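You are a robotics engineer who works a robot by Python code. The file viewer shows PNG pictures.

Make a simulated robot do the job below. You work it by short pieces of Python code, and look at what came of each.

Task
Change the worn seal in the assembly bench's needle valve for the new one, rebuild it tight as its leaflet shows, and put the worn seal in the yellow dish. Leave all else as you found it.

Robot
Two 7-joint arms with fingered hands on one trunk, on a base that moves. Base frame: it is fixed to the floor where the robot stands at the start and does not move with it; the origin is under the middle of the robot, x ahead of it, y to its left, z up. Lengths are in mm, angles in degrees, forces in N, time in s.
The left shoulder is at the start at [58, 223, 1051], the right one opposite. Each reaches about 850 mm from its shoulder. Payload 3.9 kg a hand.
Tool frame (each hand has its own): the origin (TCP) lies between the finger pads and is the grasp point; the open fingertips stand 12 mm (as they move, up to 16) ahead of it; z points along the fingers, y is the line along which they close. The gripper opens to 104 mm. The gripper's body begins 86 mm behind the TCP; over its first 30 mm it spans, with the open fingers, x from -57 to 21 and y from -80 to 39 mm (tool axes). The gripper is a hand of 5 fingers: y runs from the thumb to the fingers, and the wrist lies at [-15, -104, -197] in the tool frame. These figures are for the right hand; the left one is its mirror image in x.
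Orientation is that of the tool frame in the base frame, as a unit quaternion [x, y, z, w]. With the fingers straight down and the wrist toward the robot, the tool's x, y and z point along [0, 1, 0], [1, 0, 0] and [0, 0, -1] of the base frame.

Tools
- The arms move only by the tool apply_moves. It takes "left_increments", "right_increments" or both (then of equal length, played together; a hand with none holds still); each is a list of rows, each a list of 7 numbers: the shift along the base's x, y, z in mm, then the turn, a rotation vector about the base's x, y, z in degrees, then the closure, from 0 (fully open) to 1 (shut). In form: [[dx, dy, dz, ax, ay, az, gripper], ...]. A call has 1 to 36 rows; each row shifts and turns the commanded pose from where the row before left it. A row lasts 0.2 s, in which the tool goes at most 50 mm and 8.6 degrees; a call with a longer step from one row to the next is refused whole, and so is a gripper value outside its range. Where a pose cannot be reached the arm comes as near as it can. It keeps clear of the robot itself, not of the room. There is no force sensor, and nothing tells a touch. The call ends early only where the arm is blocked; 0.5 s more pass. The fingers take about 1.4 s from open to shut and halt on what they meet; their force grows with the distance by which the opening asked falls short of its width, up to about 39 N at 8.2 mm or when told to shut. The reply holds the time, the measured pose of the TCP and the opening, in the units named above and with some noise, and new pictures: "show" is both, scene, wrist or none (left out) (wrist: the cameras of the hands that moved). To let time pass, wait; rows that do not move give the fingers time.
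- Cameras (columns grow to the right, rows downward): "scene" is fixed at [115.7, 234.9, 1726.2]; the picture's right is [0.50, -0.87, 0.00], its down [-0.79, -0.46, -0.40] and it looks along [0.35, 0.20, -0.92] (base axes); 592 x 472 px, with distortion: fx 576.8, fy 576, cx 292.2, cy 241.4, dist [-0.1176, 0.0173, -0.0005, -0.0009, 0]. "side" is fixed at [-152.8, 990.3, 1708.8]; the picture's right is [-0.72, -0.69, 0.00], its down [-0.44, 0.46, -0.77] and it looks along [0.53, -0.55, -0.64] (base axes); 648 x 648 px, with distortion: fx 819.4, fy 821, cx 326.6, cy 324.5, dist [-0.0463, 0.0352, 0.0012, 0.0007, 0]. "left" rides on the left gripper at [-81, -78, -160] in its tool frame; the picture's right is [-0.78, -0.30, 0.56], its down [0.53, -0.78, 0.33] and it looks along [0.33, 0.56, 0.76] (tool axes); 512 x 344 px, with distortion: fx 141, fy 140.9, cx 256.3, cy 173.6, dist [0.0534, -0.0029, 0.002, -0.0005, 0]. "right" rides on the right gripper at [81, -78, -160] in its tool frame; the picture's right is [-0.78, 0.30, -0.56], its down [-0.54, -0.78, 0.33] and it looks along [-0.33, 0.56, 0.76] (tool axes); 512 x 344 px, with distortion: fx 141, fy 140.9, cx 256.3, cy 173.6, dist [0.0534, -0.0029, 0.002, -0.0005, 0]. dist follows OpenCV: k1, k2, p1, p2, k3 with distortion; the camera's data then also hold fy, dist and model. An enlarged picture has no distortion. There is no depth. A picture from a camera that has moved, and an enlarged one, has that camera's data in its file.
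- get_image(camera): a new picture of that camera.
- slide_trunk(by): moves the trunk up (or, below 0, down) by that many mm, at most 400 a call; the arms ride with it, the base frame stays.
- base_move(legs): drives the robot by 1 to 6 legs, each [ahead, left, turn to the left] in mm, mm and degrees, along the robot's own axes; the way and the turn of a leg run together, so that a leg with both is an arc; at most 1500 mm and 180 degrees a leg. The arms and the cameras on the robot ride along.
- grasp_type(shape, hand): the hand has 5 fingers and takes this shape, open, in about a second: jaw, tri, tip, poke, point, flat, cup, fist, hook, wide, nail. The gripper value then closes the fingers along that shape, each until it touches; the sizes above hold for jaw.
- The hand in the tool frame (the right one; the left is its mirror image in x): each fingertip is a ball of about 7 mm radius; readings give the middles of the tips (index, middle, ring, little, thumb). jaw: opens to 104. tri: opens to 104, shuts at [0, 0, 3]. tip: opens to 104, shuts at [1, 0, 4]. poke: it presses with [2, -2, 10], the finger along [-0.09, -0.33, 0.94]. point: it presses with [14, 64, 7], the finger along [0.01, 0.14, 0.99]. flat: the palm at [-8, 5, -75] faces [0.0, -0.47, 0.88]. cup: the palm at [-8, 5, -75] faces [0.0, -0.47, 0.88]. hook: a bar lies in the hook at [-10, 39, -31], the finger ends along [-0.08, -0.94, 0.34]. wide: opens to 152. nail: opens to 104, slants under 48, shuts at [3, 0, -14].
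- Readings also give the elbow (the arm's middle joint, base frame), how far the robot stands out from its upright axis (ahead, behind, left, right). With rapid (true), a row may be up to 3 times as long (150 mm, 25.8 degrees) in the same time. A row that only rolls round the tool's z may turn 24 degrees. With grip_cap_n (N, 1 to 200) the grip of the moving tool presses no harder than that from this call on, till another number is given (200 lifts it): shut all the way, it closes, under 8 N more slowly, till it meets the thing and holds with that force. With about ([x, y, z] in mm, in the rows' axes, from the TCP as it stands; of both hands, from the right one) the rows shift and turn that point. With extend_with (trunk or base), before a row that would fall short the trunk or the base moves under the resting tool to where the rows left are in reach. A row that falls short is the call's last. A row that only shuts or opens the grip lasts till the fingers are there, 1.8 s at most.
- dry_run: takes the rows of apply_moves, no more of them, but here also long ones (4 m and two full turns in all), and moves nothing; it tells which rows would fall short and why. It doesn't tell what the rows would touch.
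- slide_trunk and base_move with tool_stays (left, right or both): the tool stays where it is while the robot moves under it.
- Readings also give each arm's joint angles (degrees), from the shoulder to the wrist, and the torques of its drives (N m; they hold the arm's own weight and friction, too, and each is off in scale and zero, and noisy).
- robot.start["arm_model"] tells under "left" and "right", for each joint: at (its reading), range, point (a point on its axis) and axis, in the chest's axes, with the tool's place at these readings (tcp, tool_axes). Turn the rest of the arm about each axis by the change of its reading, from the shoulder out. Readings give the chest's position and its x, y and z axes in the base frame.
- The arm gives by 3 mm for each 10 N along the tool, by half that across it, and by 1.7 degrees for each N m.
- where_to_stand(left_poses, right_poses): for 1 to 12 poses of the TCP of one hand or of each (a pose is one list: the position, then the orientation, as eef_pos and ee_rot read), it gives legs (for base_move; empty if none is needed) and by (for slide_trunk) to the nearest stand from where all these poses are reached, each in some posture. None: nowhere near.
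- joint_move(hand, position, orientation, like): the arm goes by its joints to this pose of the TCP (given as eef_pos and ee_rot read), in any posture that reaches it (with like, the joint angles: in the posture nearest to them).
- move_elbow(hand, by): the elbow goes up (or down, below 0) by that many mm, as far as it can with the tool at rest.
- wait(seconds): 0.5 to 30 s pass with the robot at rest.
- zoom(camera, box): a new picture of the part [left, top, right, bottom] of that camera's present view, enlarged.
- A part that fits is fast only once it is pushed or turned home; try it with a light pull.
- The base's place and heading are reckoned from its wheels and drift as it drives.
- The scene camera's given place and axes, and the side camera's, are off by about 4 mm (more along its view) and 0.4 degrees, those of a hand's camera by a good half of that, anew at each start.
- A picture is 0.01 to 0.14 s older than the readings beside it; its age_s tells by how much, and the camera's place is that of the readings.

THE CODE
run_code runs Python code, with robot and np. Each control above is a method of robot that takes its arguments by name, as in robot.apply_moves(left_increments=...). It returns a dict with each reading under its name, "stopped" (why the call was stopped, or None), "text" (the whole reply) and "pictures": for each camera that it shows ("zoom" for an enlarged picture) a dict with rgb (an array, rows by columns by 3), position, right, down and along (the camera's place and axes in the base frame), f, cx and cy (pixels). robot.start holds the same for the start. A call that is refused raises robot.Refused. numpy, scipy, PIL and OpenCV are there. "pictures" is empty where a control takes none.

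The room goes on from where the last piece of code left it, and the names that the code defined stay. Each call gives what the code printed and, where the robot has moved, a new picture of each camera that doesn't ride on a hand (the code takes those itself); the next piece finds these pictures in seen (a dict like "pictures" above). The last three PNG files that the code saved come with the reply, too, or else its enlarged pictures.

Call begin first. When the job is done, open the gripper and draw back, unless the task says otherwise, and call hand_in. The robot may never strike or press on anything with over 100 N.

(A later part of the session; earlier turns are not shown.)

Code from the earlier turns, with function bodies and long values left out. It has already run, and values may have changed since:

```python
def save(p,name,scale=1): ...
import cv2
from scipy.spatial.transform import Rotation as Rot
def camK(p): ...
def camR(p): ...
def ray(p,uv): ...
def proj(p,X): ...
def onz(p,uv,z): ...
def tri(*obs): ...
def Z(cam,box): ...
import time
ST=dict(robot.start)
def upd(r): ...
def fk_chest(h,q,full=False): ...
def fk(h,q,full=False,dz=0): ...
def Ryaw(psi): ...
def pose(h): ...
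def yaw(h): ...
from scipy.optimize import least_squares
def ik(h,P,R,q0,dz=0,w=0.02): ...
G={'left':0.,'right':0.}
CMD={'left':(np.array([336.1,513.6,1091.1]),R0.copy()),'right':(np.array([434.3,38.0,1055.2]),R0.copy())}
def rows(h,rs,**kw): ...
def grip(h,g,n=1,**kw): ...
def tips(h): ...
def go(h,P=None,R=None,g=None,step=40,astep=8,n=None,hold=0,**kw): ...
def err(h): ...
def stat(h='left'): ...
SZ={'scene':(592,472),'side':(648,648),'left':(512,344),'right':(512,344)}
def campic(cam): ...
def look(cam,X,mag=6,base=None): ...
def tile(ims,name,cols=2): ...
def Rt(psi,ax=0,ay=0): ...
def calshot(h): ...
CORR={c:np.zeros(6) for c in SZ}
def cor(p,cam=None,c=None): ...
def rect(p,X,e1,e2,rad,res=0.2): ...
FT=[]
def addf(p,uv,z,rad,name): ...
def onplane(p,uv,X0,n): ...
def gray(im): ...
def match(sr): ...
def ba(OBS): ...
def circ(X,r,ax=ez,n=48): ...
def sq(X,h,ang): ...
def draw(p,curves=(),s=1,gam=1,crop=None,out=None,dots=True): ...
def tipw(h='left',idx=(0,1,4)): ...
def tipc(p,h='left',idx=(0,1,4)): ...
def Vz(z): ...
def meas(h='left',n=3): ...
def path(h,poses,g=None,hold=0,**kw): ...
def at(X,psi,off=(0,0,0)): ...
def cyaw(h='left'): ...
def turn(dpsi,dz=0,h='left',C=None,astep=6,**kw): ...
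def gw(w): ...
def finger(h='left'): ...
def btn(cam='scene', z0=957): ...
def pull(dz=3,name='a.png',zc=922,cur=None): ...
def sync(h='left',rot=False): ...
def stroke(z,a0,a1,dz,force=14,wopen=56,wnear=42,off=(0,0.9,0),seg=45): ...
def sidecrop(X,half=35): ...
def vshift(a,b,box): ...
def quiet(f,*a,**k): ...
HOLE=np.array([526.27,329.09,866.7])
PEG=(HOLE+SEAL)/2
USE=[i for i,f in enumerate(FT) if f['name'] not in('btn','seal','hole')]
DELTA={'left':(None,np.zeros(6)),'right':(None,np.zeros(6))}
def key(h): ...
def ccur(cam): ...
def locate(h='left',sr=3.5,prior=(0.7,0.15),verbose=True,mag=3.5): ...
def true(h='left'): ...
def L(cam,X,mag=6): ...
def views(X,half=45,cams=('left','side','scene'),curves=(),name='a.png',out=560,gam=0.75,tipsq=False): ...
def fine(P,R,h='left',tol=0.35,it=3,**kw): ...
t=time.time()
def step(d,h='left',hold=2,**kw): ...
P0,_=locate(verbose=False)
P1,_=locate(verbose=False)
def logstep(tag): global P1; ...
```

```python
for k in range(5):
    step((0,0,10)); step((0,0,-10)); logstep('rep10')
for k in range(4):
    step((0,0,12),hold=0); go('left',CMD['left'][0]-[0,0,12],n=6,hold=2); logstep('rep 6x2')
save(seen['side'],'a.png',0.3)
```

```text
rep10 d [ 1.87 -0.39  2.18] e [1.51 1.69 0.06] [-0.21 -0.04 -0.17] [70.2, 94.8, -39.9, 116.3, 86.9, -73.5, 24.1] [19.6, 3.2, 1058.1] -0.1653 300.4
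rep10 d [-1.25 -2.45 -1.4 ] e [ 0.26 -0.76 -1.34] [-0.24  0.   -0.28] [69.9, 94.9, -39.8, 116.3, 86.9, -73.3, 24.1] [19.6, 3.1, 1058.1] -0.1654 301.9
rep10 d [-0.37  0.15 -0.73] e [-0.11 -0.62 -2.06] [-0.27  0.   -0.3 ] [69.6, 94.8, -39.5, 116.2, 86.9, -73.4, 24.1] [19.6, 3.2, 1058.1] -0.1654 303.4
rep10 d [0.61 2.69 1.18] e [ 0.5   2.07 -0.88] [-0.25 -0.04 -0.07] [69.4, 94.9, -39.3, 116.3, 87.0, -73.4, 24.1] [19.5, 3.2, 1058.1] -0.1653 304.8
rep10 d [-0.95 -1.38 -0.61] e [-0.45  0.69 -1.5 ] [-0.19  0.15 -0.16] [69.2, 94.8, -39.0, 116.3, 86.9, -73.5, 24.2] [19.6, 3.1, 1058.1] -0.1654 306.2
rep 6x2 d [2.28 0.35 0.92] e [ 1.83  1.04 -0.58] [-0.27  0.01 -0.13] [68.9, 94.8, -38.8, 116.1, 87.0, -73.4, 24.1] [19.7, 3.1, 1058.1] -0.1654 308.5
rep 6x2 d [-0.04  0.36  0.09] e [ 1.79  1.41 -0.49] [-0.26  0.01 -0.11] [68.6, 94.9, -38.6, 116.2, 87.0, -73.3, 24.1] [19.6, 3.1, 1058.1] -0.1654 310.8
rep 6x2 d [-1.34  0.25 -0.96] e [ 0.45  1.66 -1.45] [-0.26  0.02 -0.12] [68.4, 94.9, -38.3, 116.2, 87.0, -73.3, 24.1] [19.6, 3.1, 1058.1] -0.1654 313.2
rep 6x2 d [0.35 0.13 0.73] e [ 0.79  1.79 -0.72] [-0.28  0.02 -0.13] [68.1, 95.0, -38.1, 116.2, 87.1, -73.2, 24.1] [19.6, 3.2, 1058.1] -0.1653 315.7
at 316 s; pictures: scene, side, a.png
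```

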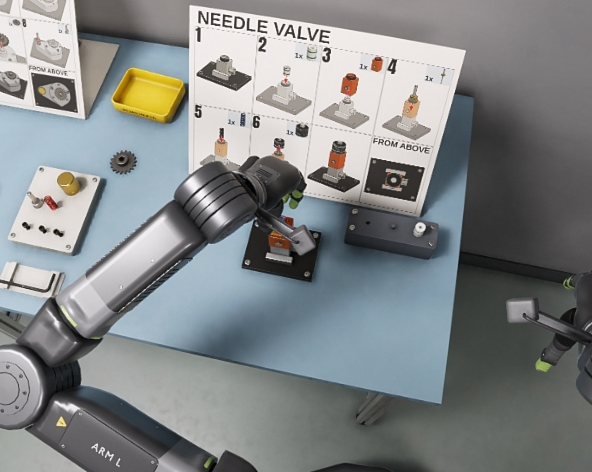

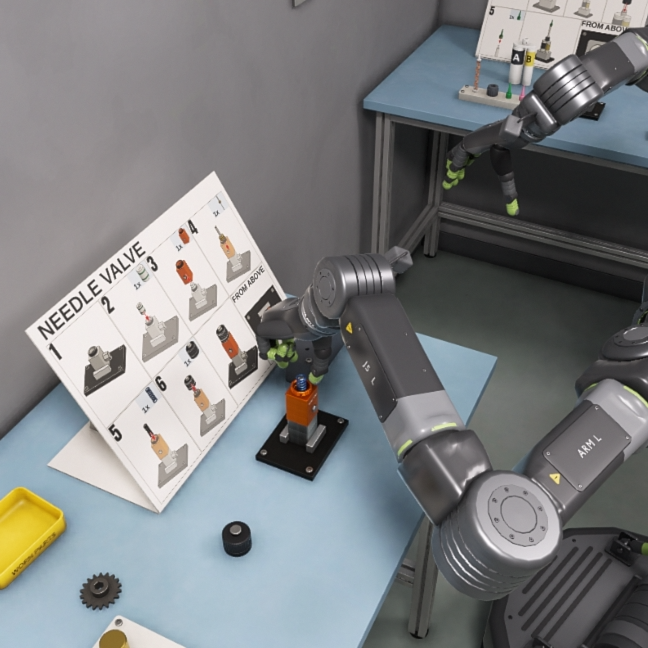

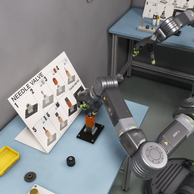

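```python
CMD['left']=(CMD['left'][0]+[0.65,1.05,-1.05],Rot.from_rotvec([-0.26,0.02,-0.16],degrees=True).as_matrix()@CMD['left'][1])
def trunk(dz):
    r=upd(robot.slide_trunk(by=float(dz)))
    if r['stopped']: print('STOPPED',r['stopped'])
    for h in CMD: CMD[h]=(CMD[h][0]+[0,0,dz],CMD[h][1])
    return r
logstep('start')
for dz in (5,5,-5,-2,-2,-1,10,-10):
    try:
        r=trunk(dz); logstep('trunk %d'%dz)
    except robot.Refused as e: print('refused',e)
step((0,0,2)); logstep('step')
step((0,0,-2)); logstep('step')
save(seen['side'],'a.png',0.3)
```

```text
start d [0. 0. 0.] e [0.15 0.74 0.33] [-0.02  0.    0.03] [68.1, 95.0, -38.1, 116.2, 87.1, -73.2, 24.1] [19.6, 3.2, 1058.1] -0.1653 315.7
trunk 5 d [-0.27 -0.74  4.94] e [-0.13  0.    0.27] [ 0.01  0.01 -0.03] [52.6, 96.8, -25.2, 115.8, 88.2, -70.4, 24.2] [16.3, 2.1, 1064.1] -0.1574 316.6
trunk 5 d [ 0.16 -0.54  4.71] e [ 0.03 -0.54 -0.02] [0.01 0.05 0.05] [45.0, 98.3, -20.1, 115.6, 88.9, -68.0, 24.3] [14.2, 2.2, 1072.4] -0.147 317.5
trunk -5 d [-3.62  1.35 -4.04] e [-3.59  0.81  0.95] [-0.03  0.07  0.01] [44.1, 100.5, -19.4, 116.0, 90.5, -66.3, 24.3] [15.4, 2.2, 1064.5] -0.1568 318.4
trunk -2 d [ 3.4   0.28 -4.3 ] e [-0.19  1.08 -1.35] [ 0.02 -0.    0.04] [44.0, 100.4, -19.8, 116.0, 90.3, -65.9, 24.3] [15.6, 2.2, 1064.5] -0.157 319.0
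trunk -2 d [-0.48 -0.61 -2.05] e [-0.67  0.48 -1.4 ] [0.02 0.08 0.01] [43.4, 101.6, -19.1, 116.1, 91.3, -65.2, 24.2] [18.5, 1.6, 1059.4] -0.1629 319.9
trunk -1 d [0.14 0.22 0.07] e [-0.53  0.7  -0.33] [-0.02  0.07  0.02] [43.4, 101.5, -19.1, 116.2, 91.1, -65.2, 24.3] [18.6, 1.5, 1059.4] -0.163 320.4
trunk 10 d [ 0.62  1.21 10.13] e [ 0.08  1.91 -0.2 ] [0.03 0.02 0.04] [42.7, 100.1, -17.7, 115.6, 90.5, -66.9, 24.2] [16.8, 2.2, 1065.2] -0.1548 321.3
trunk -10 d [ -0.33  -2.54 -10.19] e [-0.24 -0.63 -0.39] [-0.11  0.   -0.03] [44.0, 101.4, -19.3, 116.2, 91.2, -65.5, 24.2] [19.2, 1.5, 1057.8] -0.1644 322.2
step d [1.84 0.69 0.39] e [ 1.6   0.06 -2.  ] [-0.02 -0.01 -0.07] [43.8, 101.0, -18.7, 116.0, 91.1, -66.1, 24.2] [19.4, 1.5, 1057.7] -0.1648 322.9
step d [-2.25  0.15 -0.4 ] e [-0.65  0.2  -0.4 ] [-0.13 -0.02 -0.03] [44.0, 101.4, -19.4, 116.2, 91.2, -65.5, 24.2] [19.5, 1.5, 1057.7] -0.1648 323.7
at 324 s; pictures: scene, side, a.png
```

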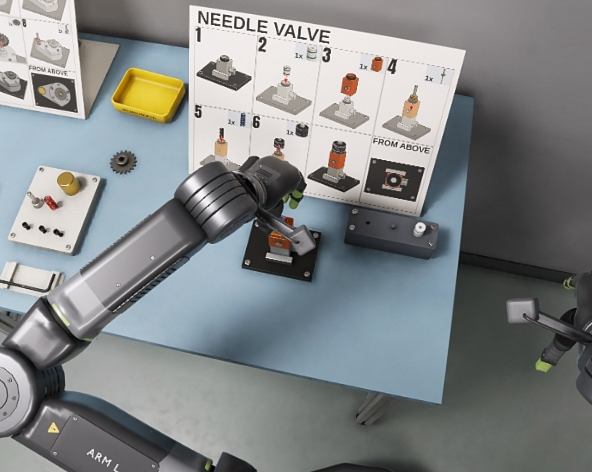

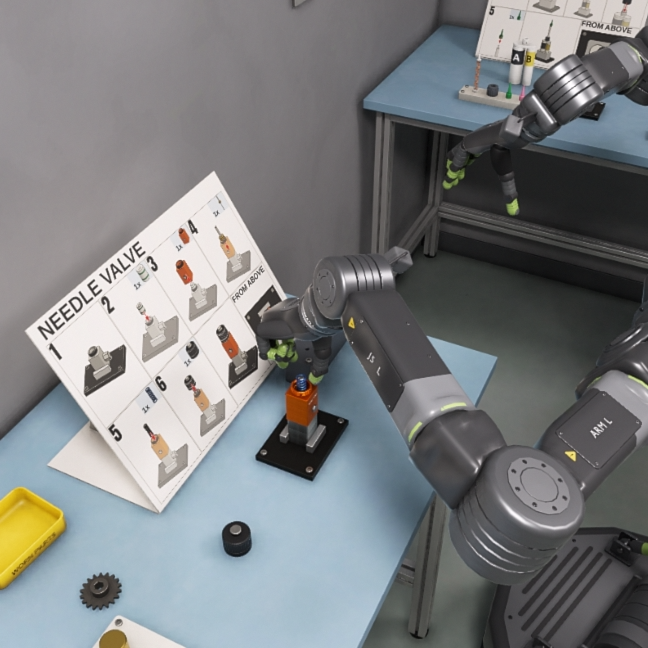

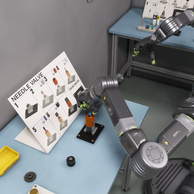

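```python
def settle(P,R,h='left',tol=0.55,tolz=1.0,it=25,gain=0.12,**kw):
    if np.isscalar(R): R=Ryaw(R)
    P=np.array(P,float); go(h,P,R,hold=2,**kw); s=1
    for k in range(it):
        Pt,Rr=locate(h,verbose=False); e=Pt-P
        if np.linalg.norm(e[:2])<tol*(1+k/25) and abs(e[2])<tolz*(1+k/25): break
        if k==it-1: break
        CMD[h]=(CMD[h][0]+gain*(Pt-CMD[h][0]),CMD[h][1])
        go(h,P+[0,0,1.2 if k==0 else 0.65*s],R,n=1,hold=2); s=-s
    print('settle tries',k+1,'true',Pt,'err',e,Rot.from_matrix(Rr@R.T).as_rotvec(degrees=True)); return Pt,Rr
grip('left',gw(30),2)
settle(*at(Vz(942),0,(0,1.5,0)),step=6)
grip('left',gw(20),2); finger()
views(Vz(935),half=28,name='a.png',cams=('left','side'),curves=[circ(Vz(945.5),6.4)]);
grip('left',1,6,grip_cap_n=5); stat(); finger(); locate()
views(Vz(935),half=28,name='b.png',cams=('left','side'),curves=[circ(Vz(945.5),6.4)]);
```

```text
settle tries 7 true [426.95 436.16 943.19] err [ 0.35 -0.24  1.19] [ 0.04  0.29 -0.16]
  tips [[-8.2, 13.6, 2.9], [8.0, 17.2, 3.4], [-1.1, -12.7, 2.7]] tq [5.14, 9.59, 6.17, -1.35, -0.22, 0.46, -0.05]
left P [426.8 436.5 944.2] yaw -0.2 err [0.2  0.1  2.85] [ 0.16  0.32 -0.16] w 16.5 q [ 44. 103. -25. 118.  89. -61.  26.]
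  tips [[-7.9, 15.2, 3.3], [9.2, 15.4, 3.9], [-1.1, -12.7, 2.7]] tq [4.85, 10.08, 5.84, -1.46, -0.25, 0.3, -0.09]
locate left 25 marks, med 0.10 true [427.09 436.12 943.79] reading [426.8 436.5 944.2] true-cmd [ 0.49 -0.28  2.44] [ 0.13  0.24 -0.14]
at 334 s; pictures: scene, side, a.png, b.png
```

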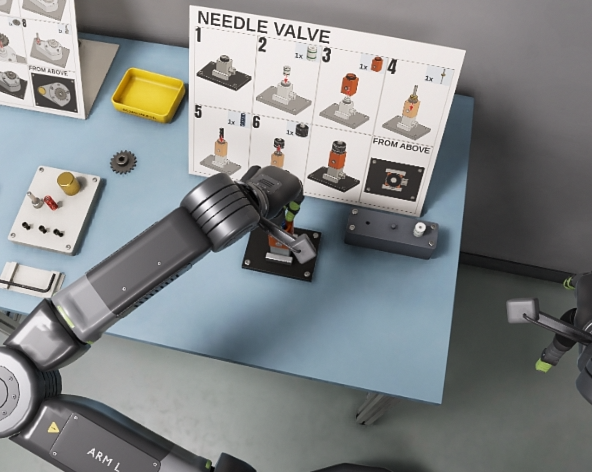

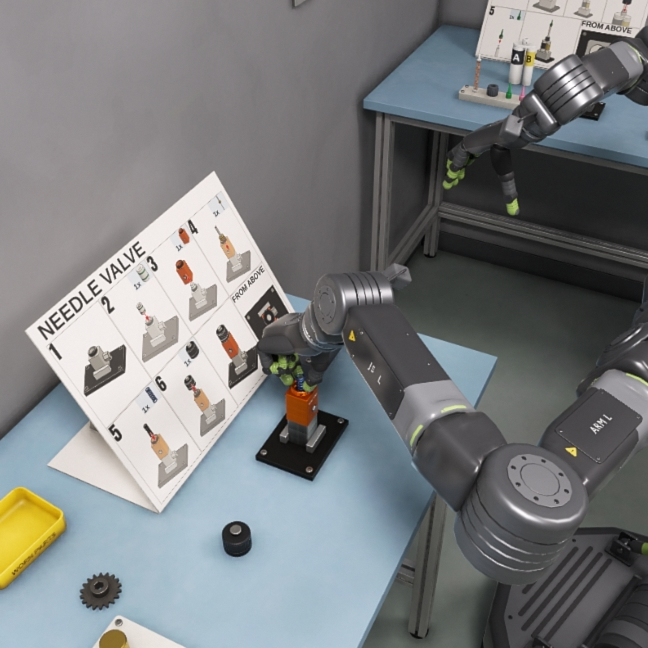

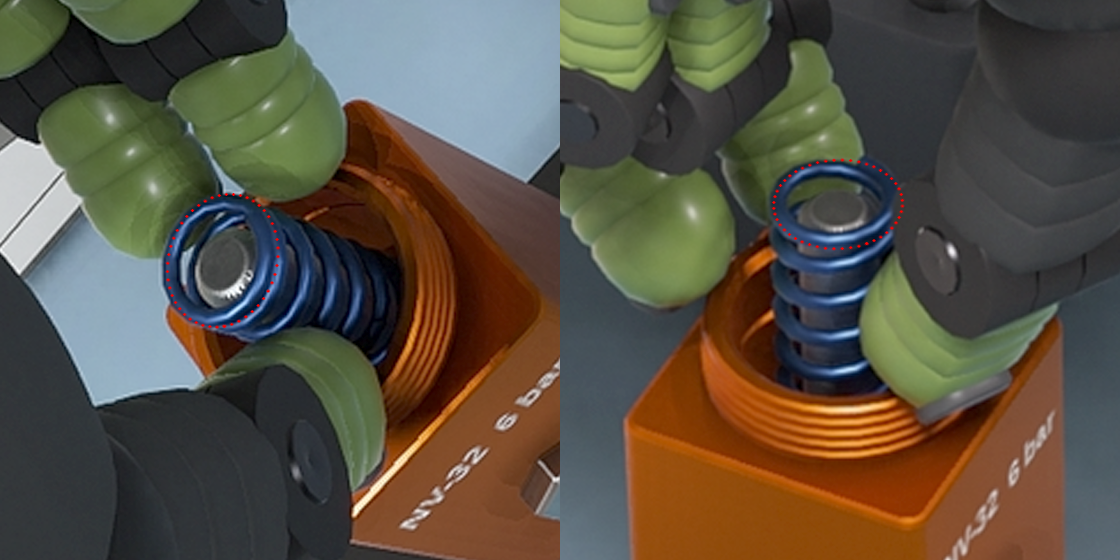

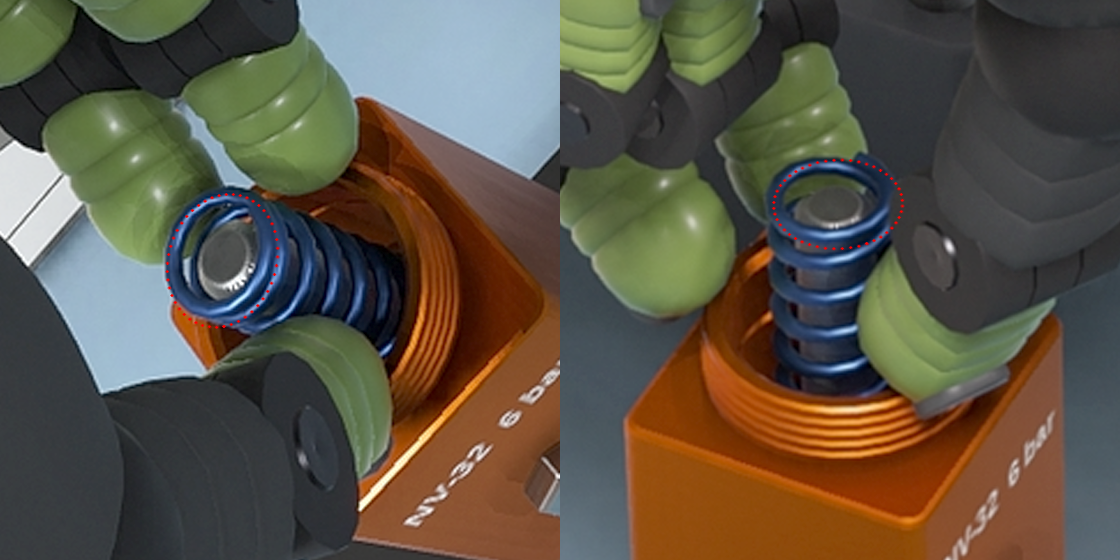

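```python
def tipw(h='left',idx=(0,1,4)):
    P,R=true(h); return [P+R@tips(h)[i] for i in idx]
r=grip('left',1,8); stat(); finger(); print(r['text'][:600]); locate()
views(Vz(938),half=24,name='a.png',cams=('left','side'),curves=[circ(Vz(945.5),6.4)],tipsq=True,out=750);
```

```text
left P [426.8 436.5 944.3] yaw -0.2 err [0.2  0.1  2.95] [ 0.16  0.32 -0.16] w 16.8 q [ 44. 103. -25. 118.  89. -61.  26.]
  tips [[-7.9, 15.2, 3.3], [9.2, 15.4, 3.9], [-1.1, -12.7, 2.7]] tq [4.73, 9.85, 5.71, -1.51, -0.28, 0.34, -0.11]
clock: 335.2
left_eef_pos: [426.8, 436.5, 944.3]
left_ee_rot: [0.708, 0.706, -0.001, -0.003]
left_grip_width: 16.8
left_shape: tri
left_fingertips: [[-7.9, 15.2, 3.3], [9.2, 15.4, 3.9], [24.3, -5.8, -62.1], [37.1, -7.3, -67.4], [-1.1, -12.7, 2.7]]
left_joint angles: [43.8, 102.6, -24.6, 117.9, 88.9, -60.6, 25.5]
left_joint torques: [4.73, 9.85, 5.71, -1.51, -0.28, 0.34, -0.11]
left_elbow: [34.5, 543.1, 1116.0]
right_eef_pos: [434.9, 37.4, 1055.0]
right_ee_rot: [0.707, 0.708, -0.002, 0.0]
right_grip_width: 103.4
right_shape: jaw
right_fingertips: [[7.0, 57.7, 2.4], [-11.2, 59.2, 3.8], [-27.8, 5
locate left 25 marks, med 0.10 true [427.02 436.11 943.81] reading [426.8 436.5 944.3] true-cmd [ 0.42 -0.29  2.46] [ 0.15  0.23 -0.14]
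at 335 s; pictures: scene, side, a.png
```

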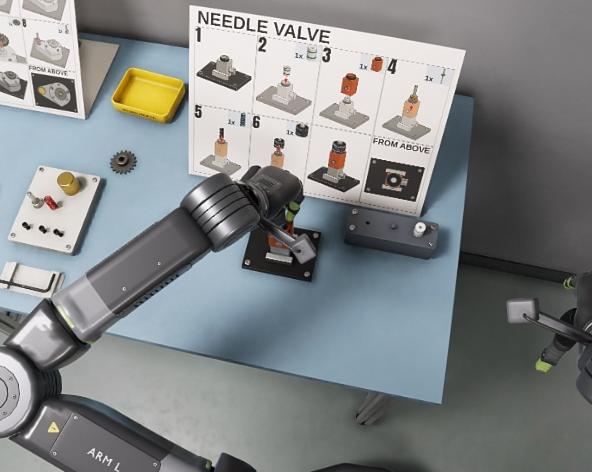

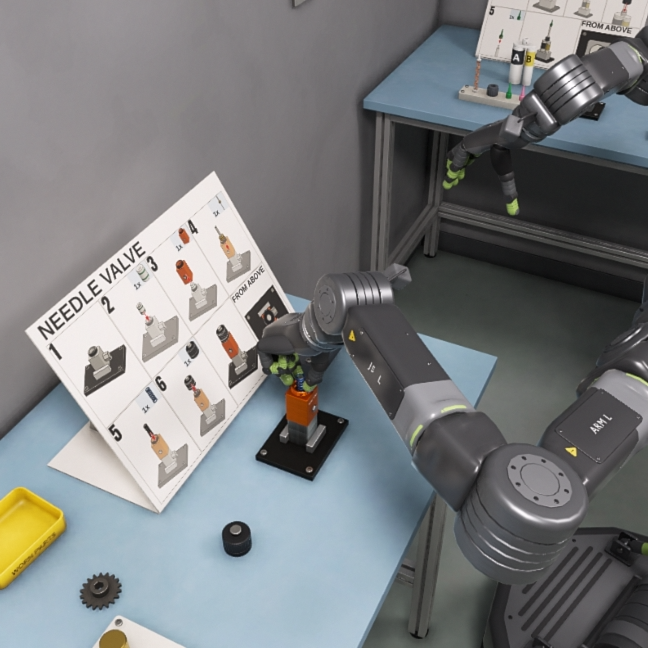

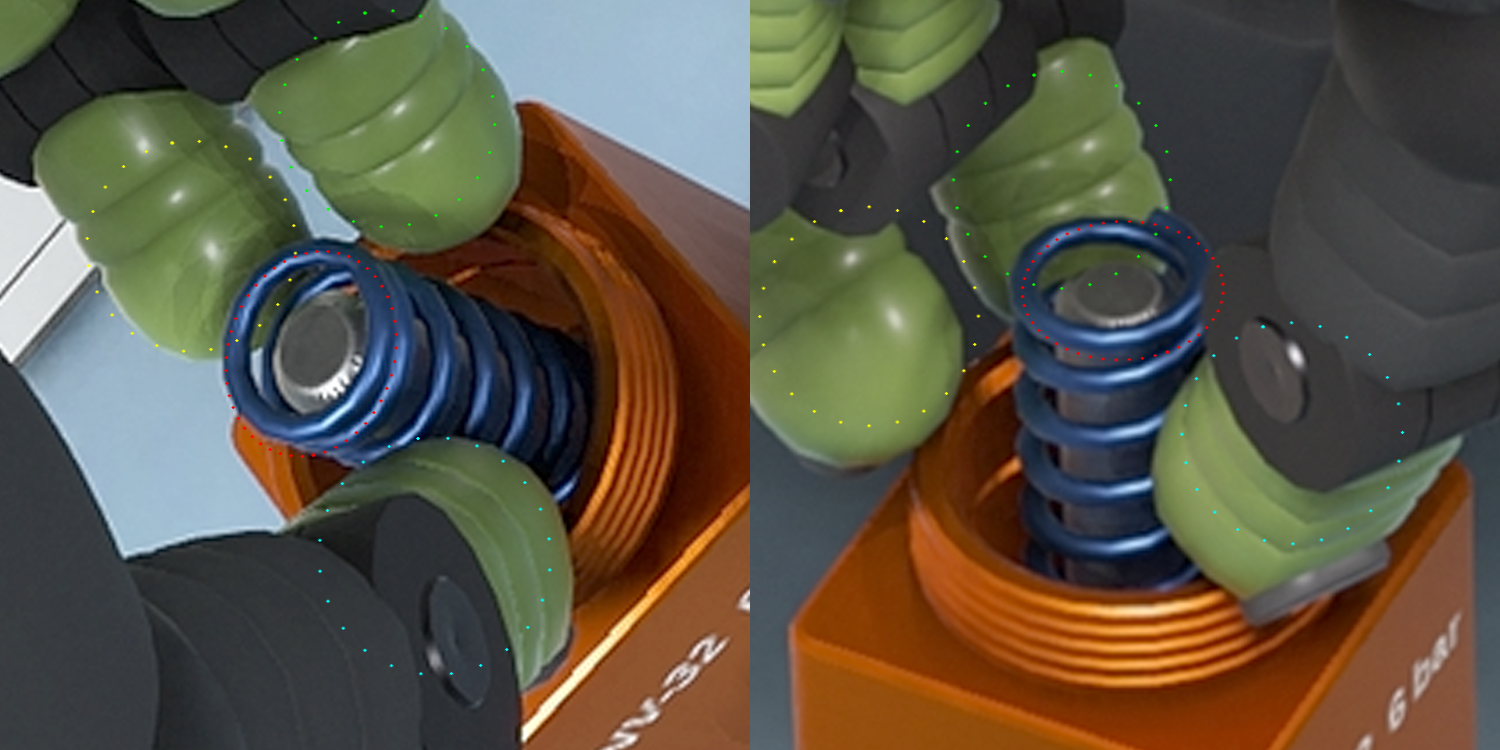

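```python
grip('left',gw(30),3)
settle(*at(Vz(946.5),0,(0,1.5,0)),step=6,tolz=0.7)
grip('left',1,10,grip_cap_n=5); stat(); finger(); locate()
views(Vz(938),half=24,name='a.png',cams=('left','side'),curves=[circ(Vz(945.5),6.4)],tipsq=True,out=750);
```

```text
settle tries 11 true [426.16 436.37 946.45] err [-0.44 -0.03 -0.05] [ 0.11  0.28 -0.02]
left P [426.6 436.6 946.8] yaw -0.1 err [0.   0.2  0.95] [ 0.16  0.32 -0.08] w 4.0 q [ 44. 102. -24. 118.  89. -61.  25.]
  tips [[-8.6, 6.8, 3.8], [9.6, 9.6, 4.3], [0.6, -12.0, 3.0]] tq [5.28, 10.32, 6.49, -1.93, -0.56, 0.47, -0.11]
locate left 25 marks, med 0.09 true [426.52 436.16 946.32] reading [426.6 436.6 946.8] true-cmd [-0.08 -0.24  0.47] [ 0.11  0.26 -0.01]
at 348 s; pictures: scene, side, a.png
```

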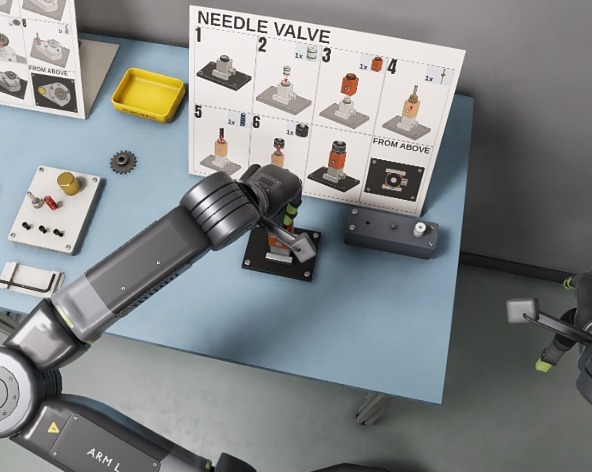

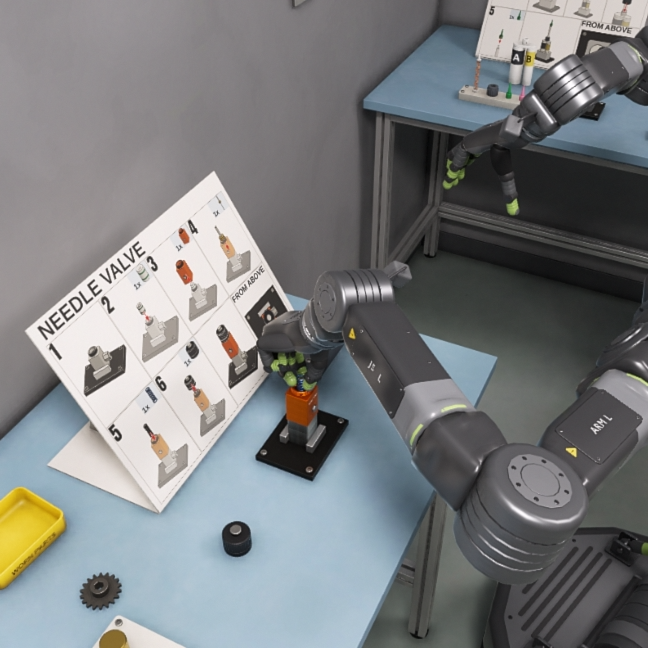

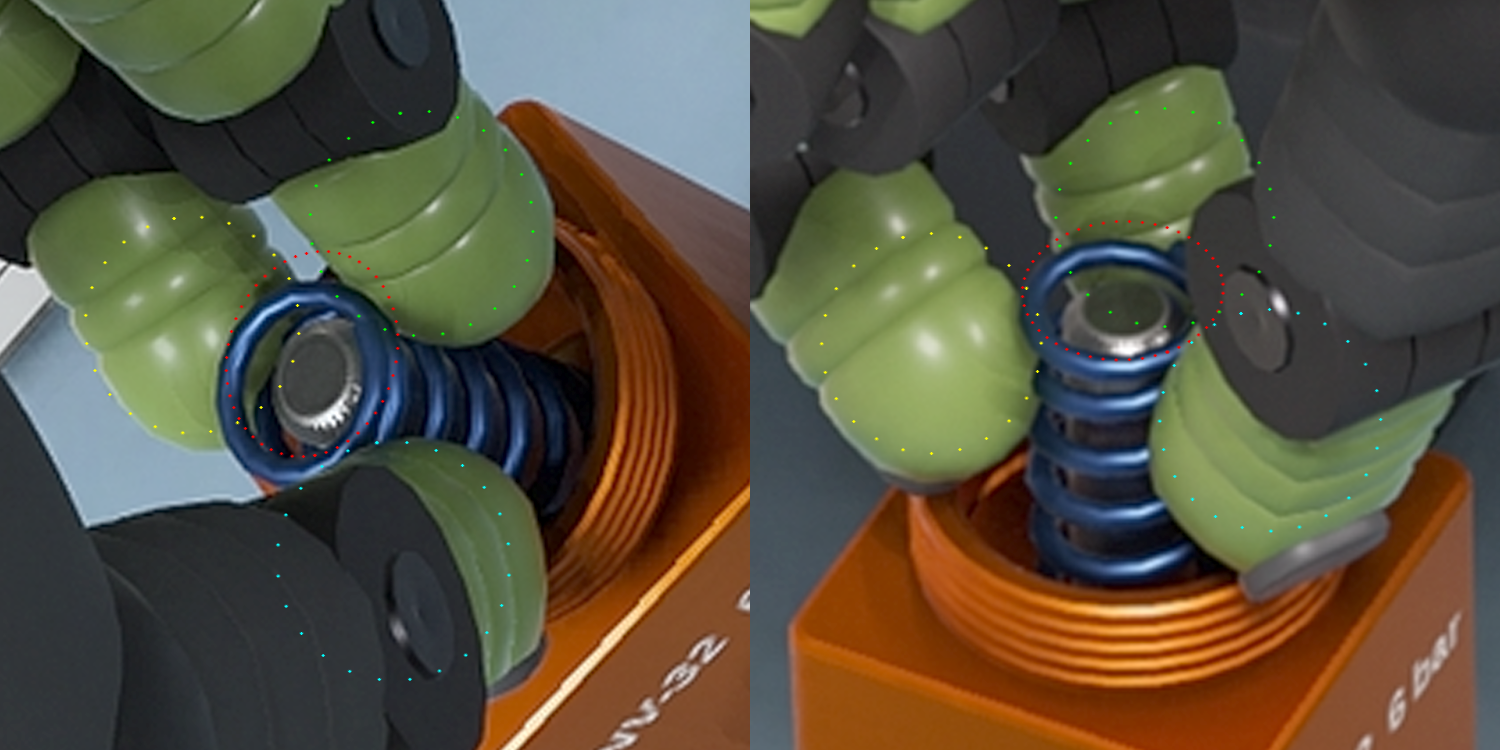

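```python
go('left',Vz(960)+[-0.2,0.2,0],step=2.5,hold=2); finger(); locate()
views(Vz(942),half=28,name='a.png',cams=('left','side'),curves=[circ(Vz(944),3)]);
```

```text
tips [[-8.7, 6.2, 4.4], [9.6, 9.6, 4.3], [0.6, -12.0, 3.0]] tq [5.83, 10.51, 6.36, -1.26, -0.29, 0.73, -0.11]
locate left 25 marks, med 0.09 true [426.55 435.6  958.75] reading [427.4 436.1 960.5] true-cmd [-1.35 -1.   -1.25] [ 0.08  0.37 -0.04]
at 350 s; pictures: scene, side, a.png
```

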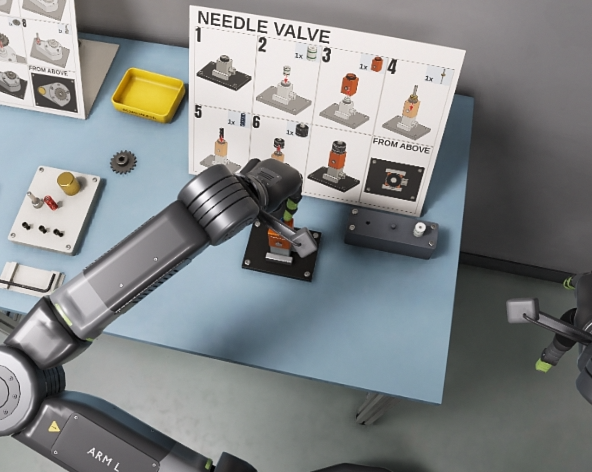

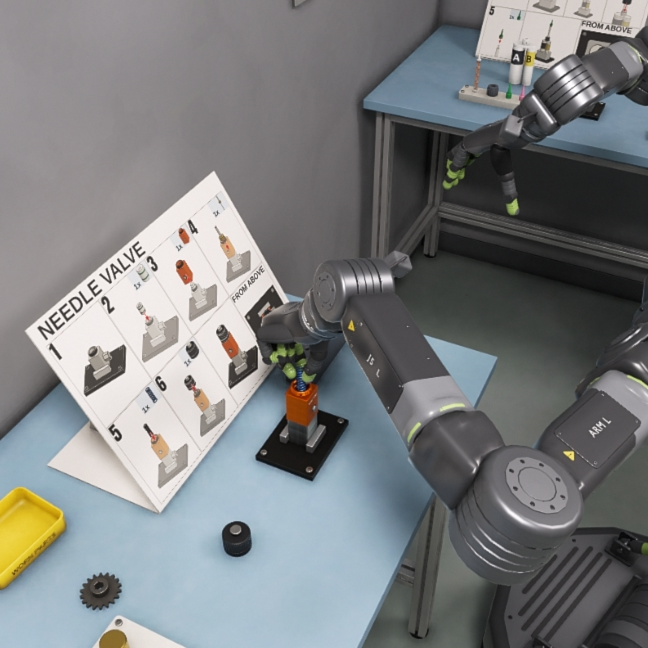

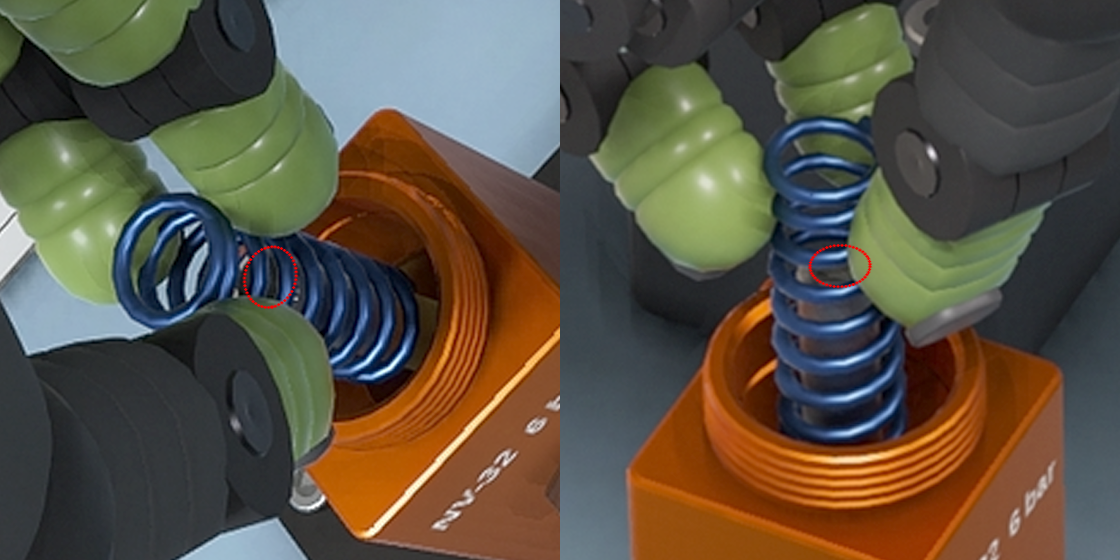

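```python
go('left',Vz(992)+[-0.2,0.2,0],step=3,hold=2); finger(); Pt,Rr=locate()
ps=views(Vz(965),half=38,name='a.png',cams=('left','side'),curves=[circ(Vz(944),3)],out=760);
```

```text
tips [[-8.7, 6.2, 4.4], [9.6, 9.6, 4.3], [0.6, -12.0, 3.0]] tq [5.56, 10.09, 6.35, -1.91, -0.44, 0.62, -0.01]
locate left 26 marks, med 0.09 true [426.8  436.27 993.75] reading [427.1 436.  993.4] true-cmd [-1.1  -0.33  1.75] [ 0.13  0.27 -0.  ]
at 352 s; pictures: scene, side, a.png
```

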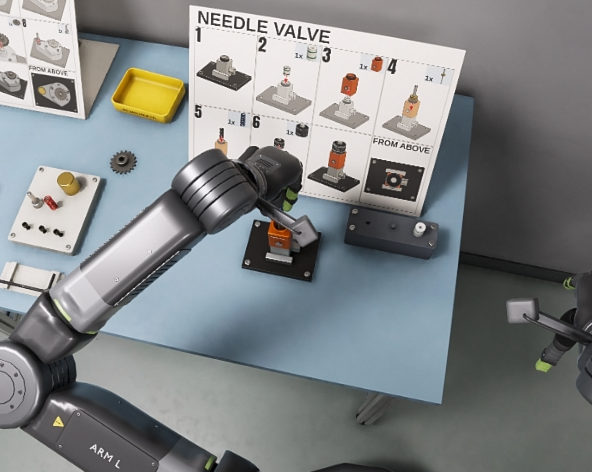

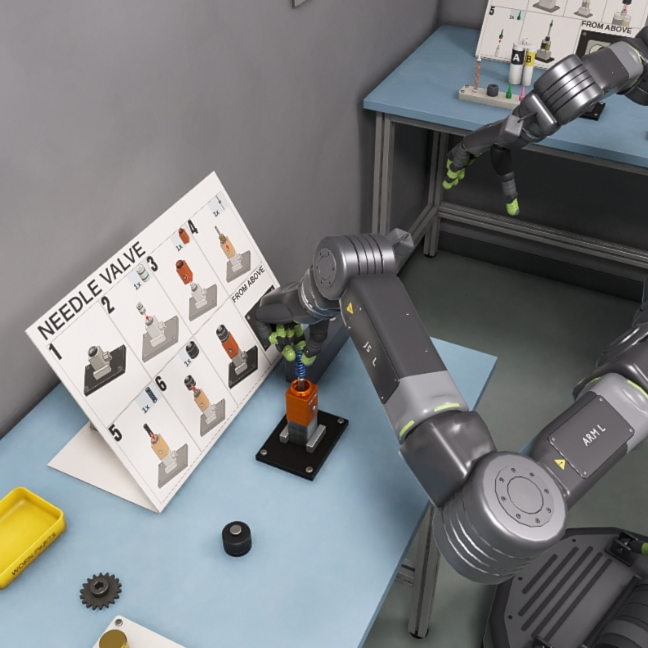

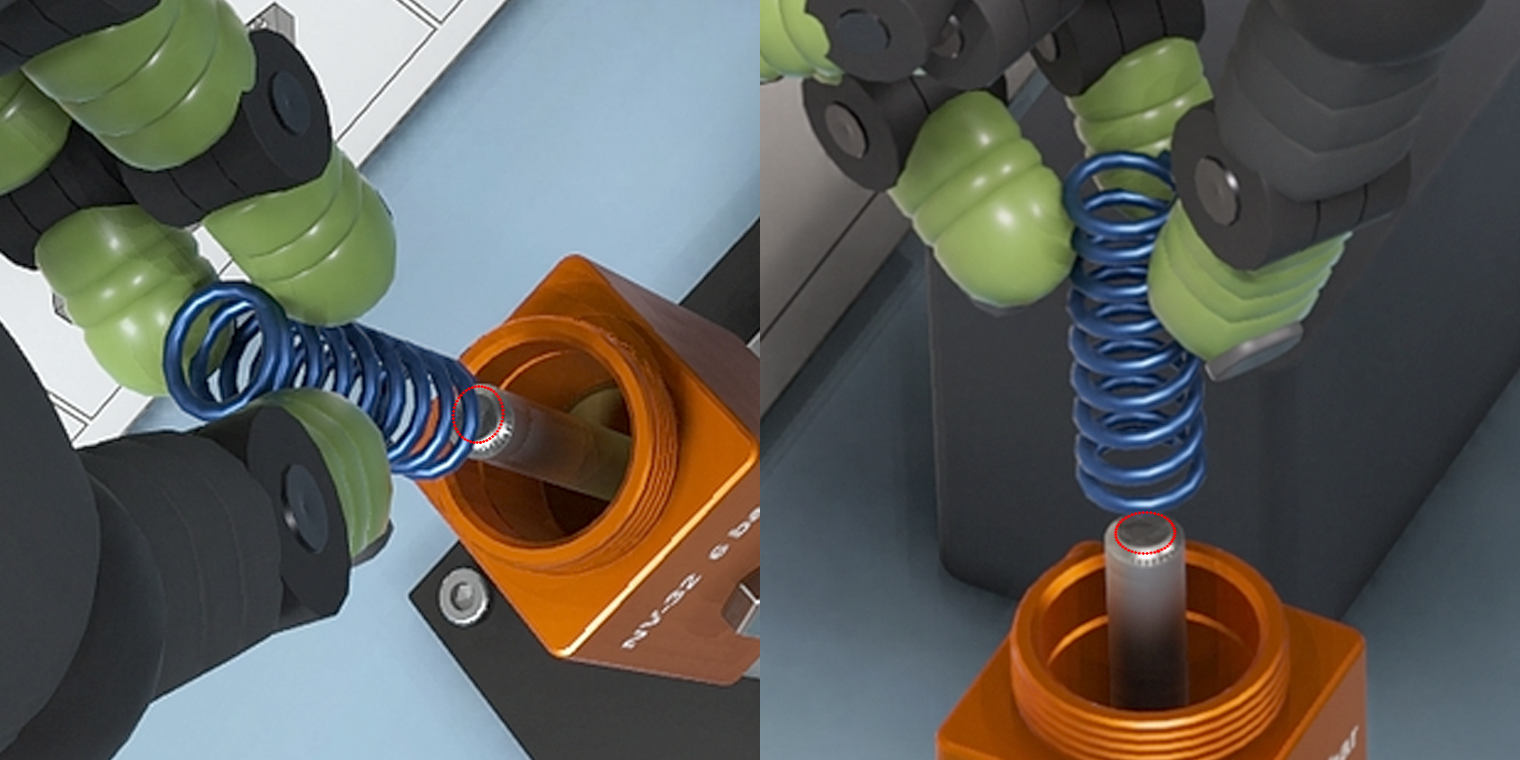

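```python
def totool(X,h='left'):
    P,R=true(h); return R.T@(np.array(X)-P)
def toworld(x,h='left'):
    P,R=true(h); return P+R@np.array(x)
def cyl(A,B,r):
    return [circ(A,r,B-A),circ(B,r,B-A)]
T_,e1=tri((ps[0],(224,350)),(ps[1],(363,197))); B_,e2=tri((ps[0],(428,418)),(ps[1],(381,468)))
print(T_,e1,B_,e2,np.linalg.norm(T_-B_)); sT,sB=totool(T_),totool(B_); print(sT,sB)
tile([draw(p,cyl(T_,B_,6.4)) for p in ps],'a.png')
r=robot.dry_run(left_increments=[[*(PEG+[0,0,120]-CMD['left'][0]),0,0,0,1],[0,0,-80,0,0,0,1]]);print(r['text'][:500])
```

```text
[427.34 438.38 991.04] [0.3, 0.3] [426.65 437.67 954.48] [0.3, 0.3] 36.56927963199139
[2.1  0.55 2.71] [ 1.31  0.02 39.27]
every row is in reach
left fingertips at the last pose, as now bent (base frame): [[545.0, 280.0, 903.0], [548.0, 298.0, 903.0], [533.0, 314.0, 972.0], [533.0, 326.0, 977.0], [527.0, 289.0, 904.0]]
at 352 s; pictures: scene, side, a.png
```

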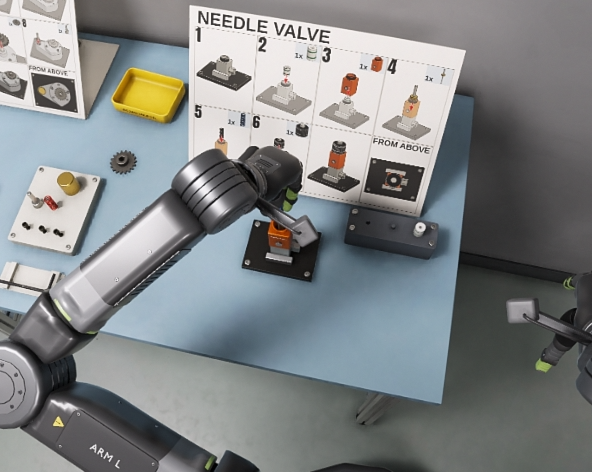

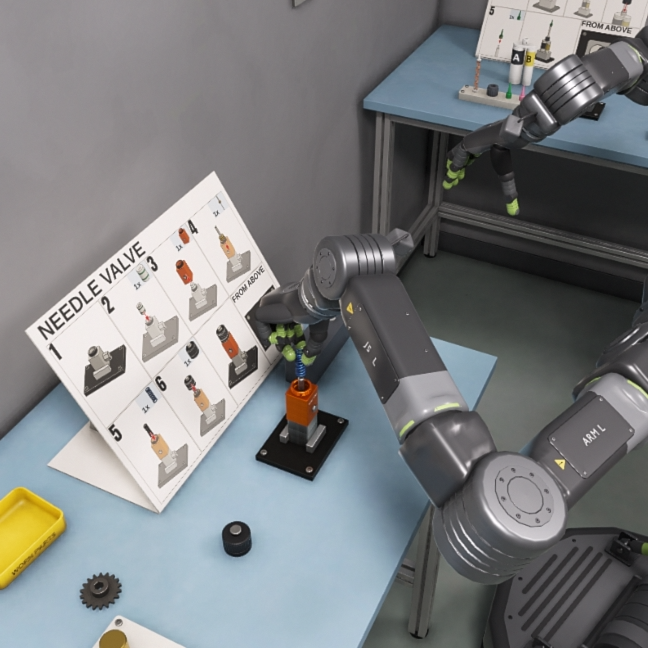

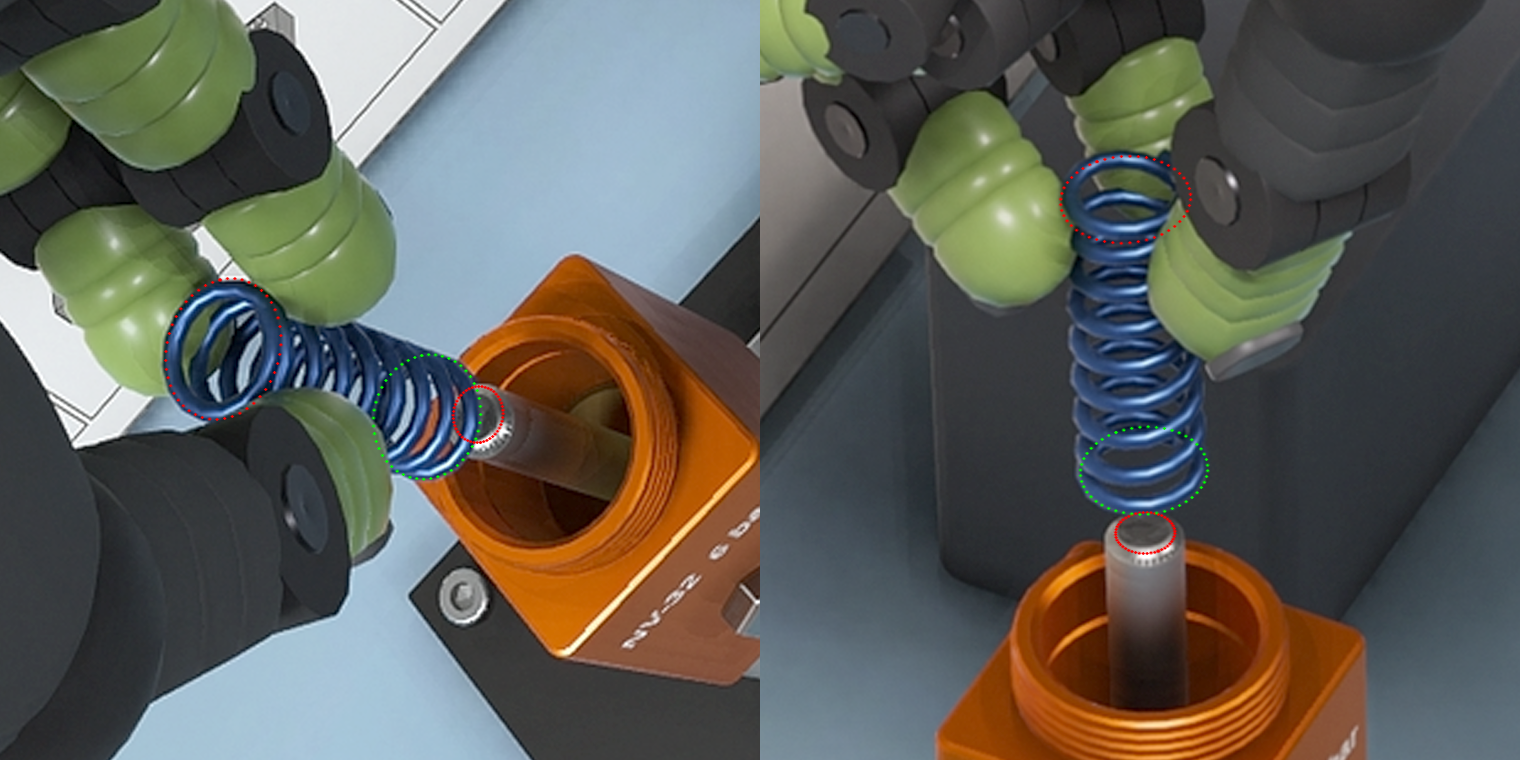

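```python
def partpose(X,xt,axt,psi):
    R=Ryaw(psi); a=R@(np.array(axt)/np.linalg.norm(axt))
    c=np.cross(a,[0,0,-1.]); s=np.linalg.norm(c)
    if s>1e-9: R=Rot.from_rotvec(c/s*np.arcsin(s)).as_matrix()@R
    return np.array(X,float)-R@np.array(xt),R
PEG=np.array([539.45,288.9,867.3]); HOLE[2]=867.3
def Pz(X,z): return np.array([X[0],X[1],z],float)
go('left',CMD['left'][0]+[0,0,12],step=6)
go('left',*partpose(Pz(PEG,965),sB,sB-sT,0),step=20)
go('left',*partpose(Pz(PEG,886),sB,sB-sT,0),step=12,hold=2); stat(); finger(); locate()
ps=views(Pz(PEG,893),half=36,name='a.png',curves=cyl(toworld(sT),toworld(sB),6.4)+[circ(Pz(PEG,876),3.7)],out=620);
```

```text
left P [538.7 286.3 926.1] yaw -0.2 err [-0.17 -0.44  0.88] [ 0.22  0.17 -0.16] w 4.7 q [-24. 134.  28. 112.  84. -42.  60.]
  tips [[-8.7, 6.2, 4.4], [9.6, 9.6, 4.3], [0.6, -12.0, 3.0]] tq [11.54, 5.3, 5.37, -3.46, -0.61, 0.42, -0.05]
locate left 10 marks, med 0.06 true [538.71 286.47 925.01] reading [538.7 286.3 926.1] true-cmd [-0.16 -0.27 -0.21] [ 0.32  0.19 -0.15]
at 358 s; pictures: scene, side, a.png
```

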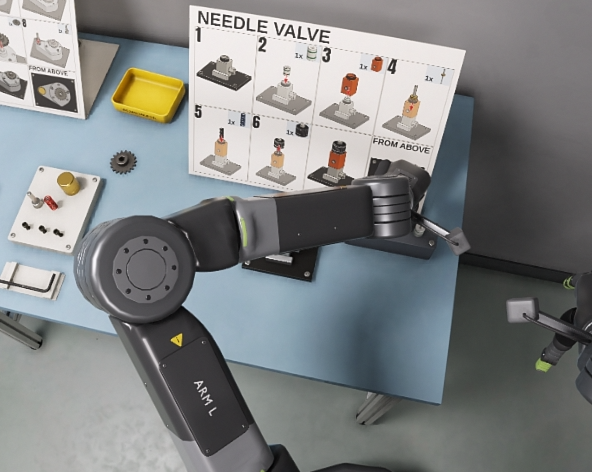

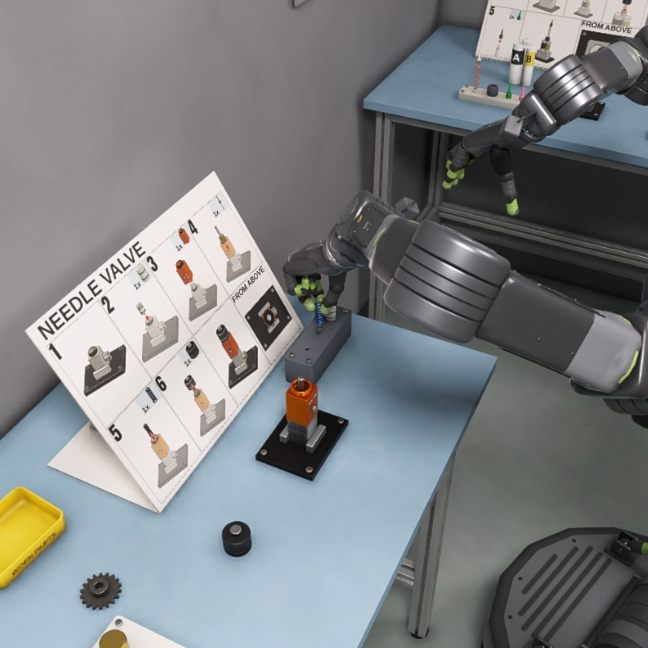

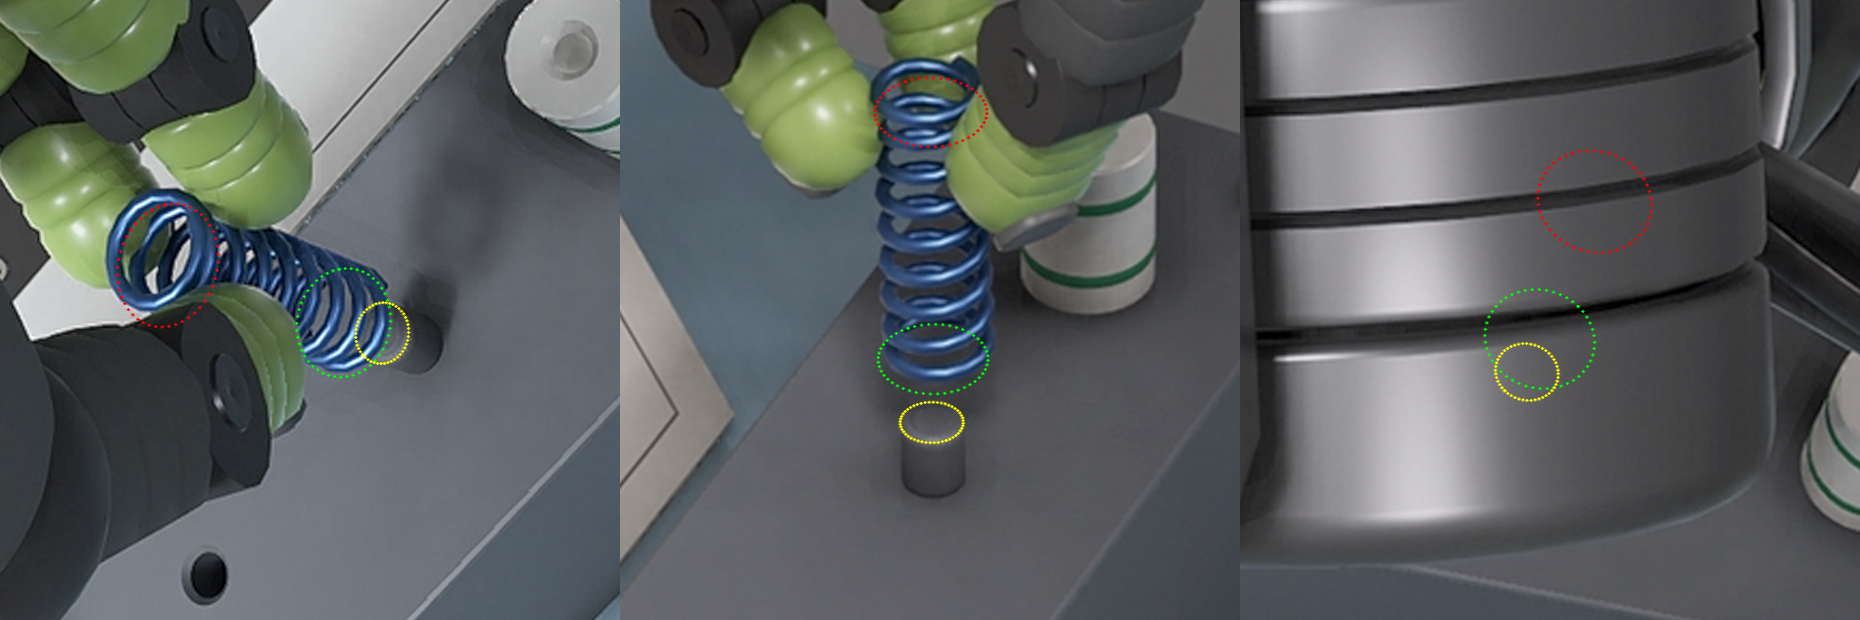

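```python
T_,e1=tri((ps[0],(161,250)),(ps[1],(306,95))); B_,e2=tri((ps[0],(342,318)),(ps[1],(318,346)))
print(T_,e1,B_,e2,np.linalg.norm(T_-B_)); sT,sB=totool(T_),totool(B_); print(sT,sB, ST['left_elbow'])
settle(*partpose(Pz(PEG,881),sB,sB-sT,0),tolz=1.2); finger()
ps=views(Pz(PEG,890),half=32,name='a.png',cams=('left','side'),curves=cyl(toworld(sT),toworld(sB),6.4)+[circ(Pz(PEG,876),3.7)],out=720);
```

```text
[540.46 288.03 923.71] [0.1, 0.1] [539.01 288.06 887.29] [0.0, 0.0] 36.44997921299305
[1.53 1.73 1.36] [ 0.56 -0.11 37.75] [198.0, 453.5, 1237.9]
settle tries 1 true [537.81 287.7  919.58] err [0.15 0.36 0.9 ] [-0.15  0.04  0.04]
  tips [[-8.7, 6.2, 4.4], [9.6, 9.6, 4.3], [0.6, -12.0, 3.0]] tq [10.92, 6.28, 5.54, -3.49, -0.47, 0.28, -0.12]
at 359 s; pictures: scene, side, a.png
```

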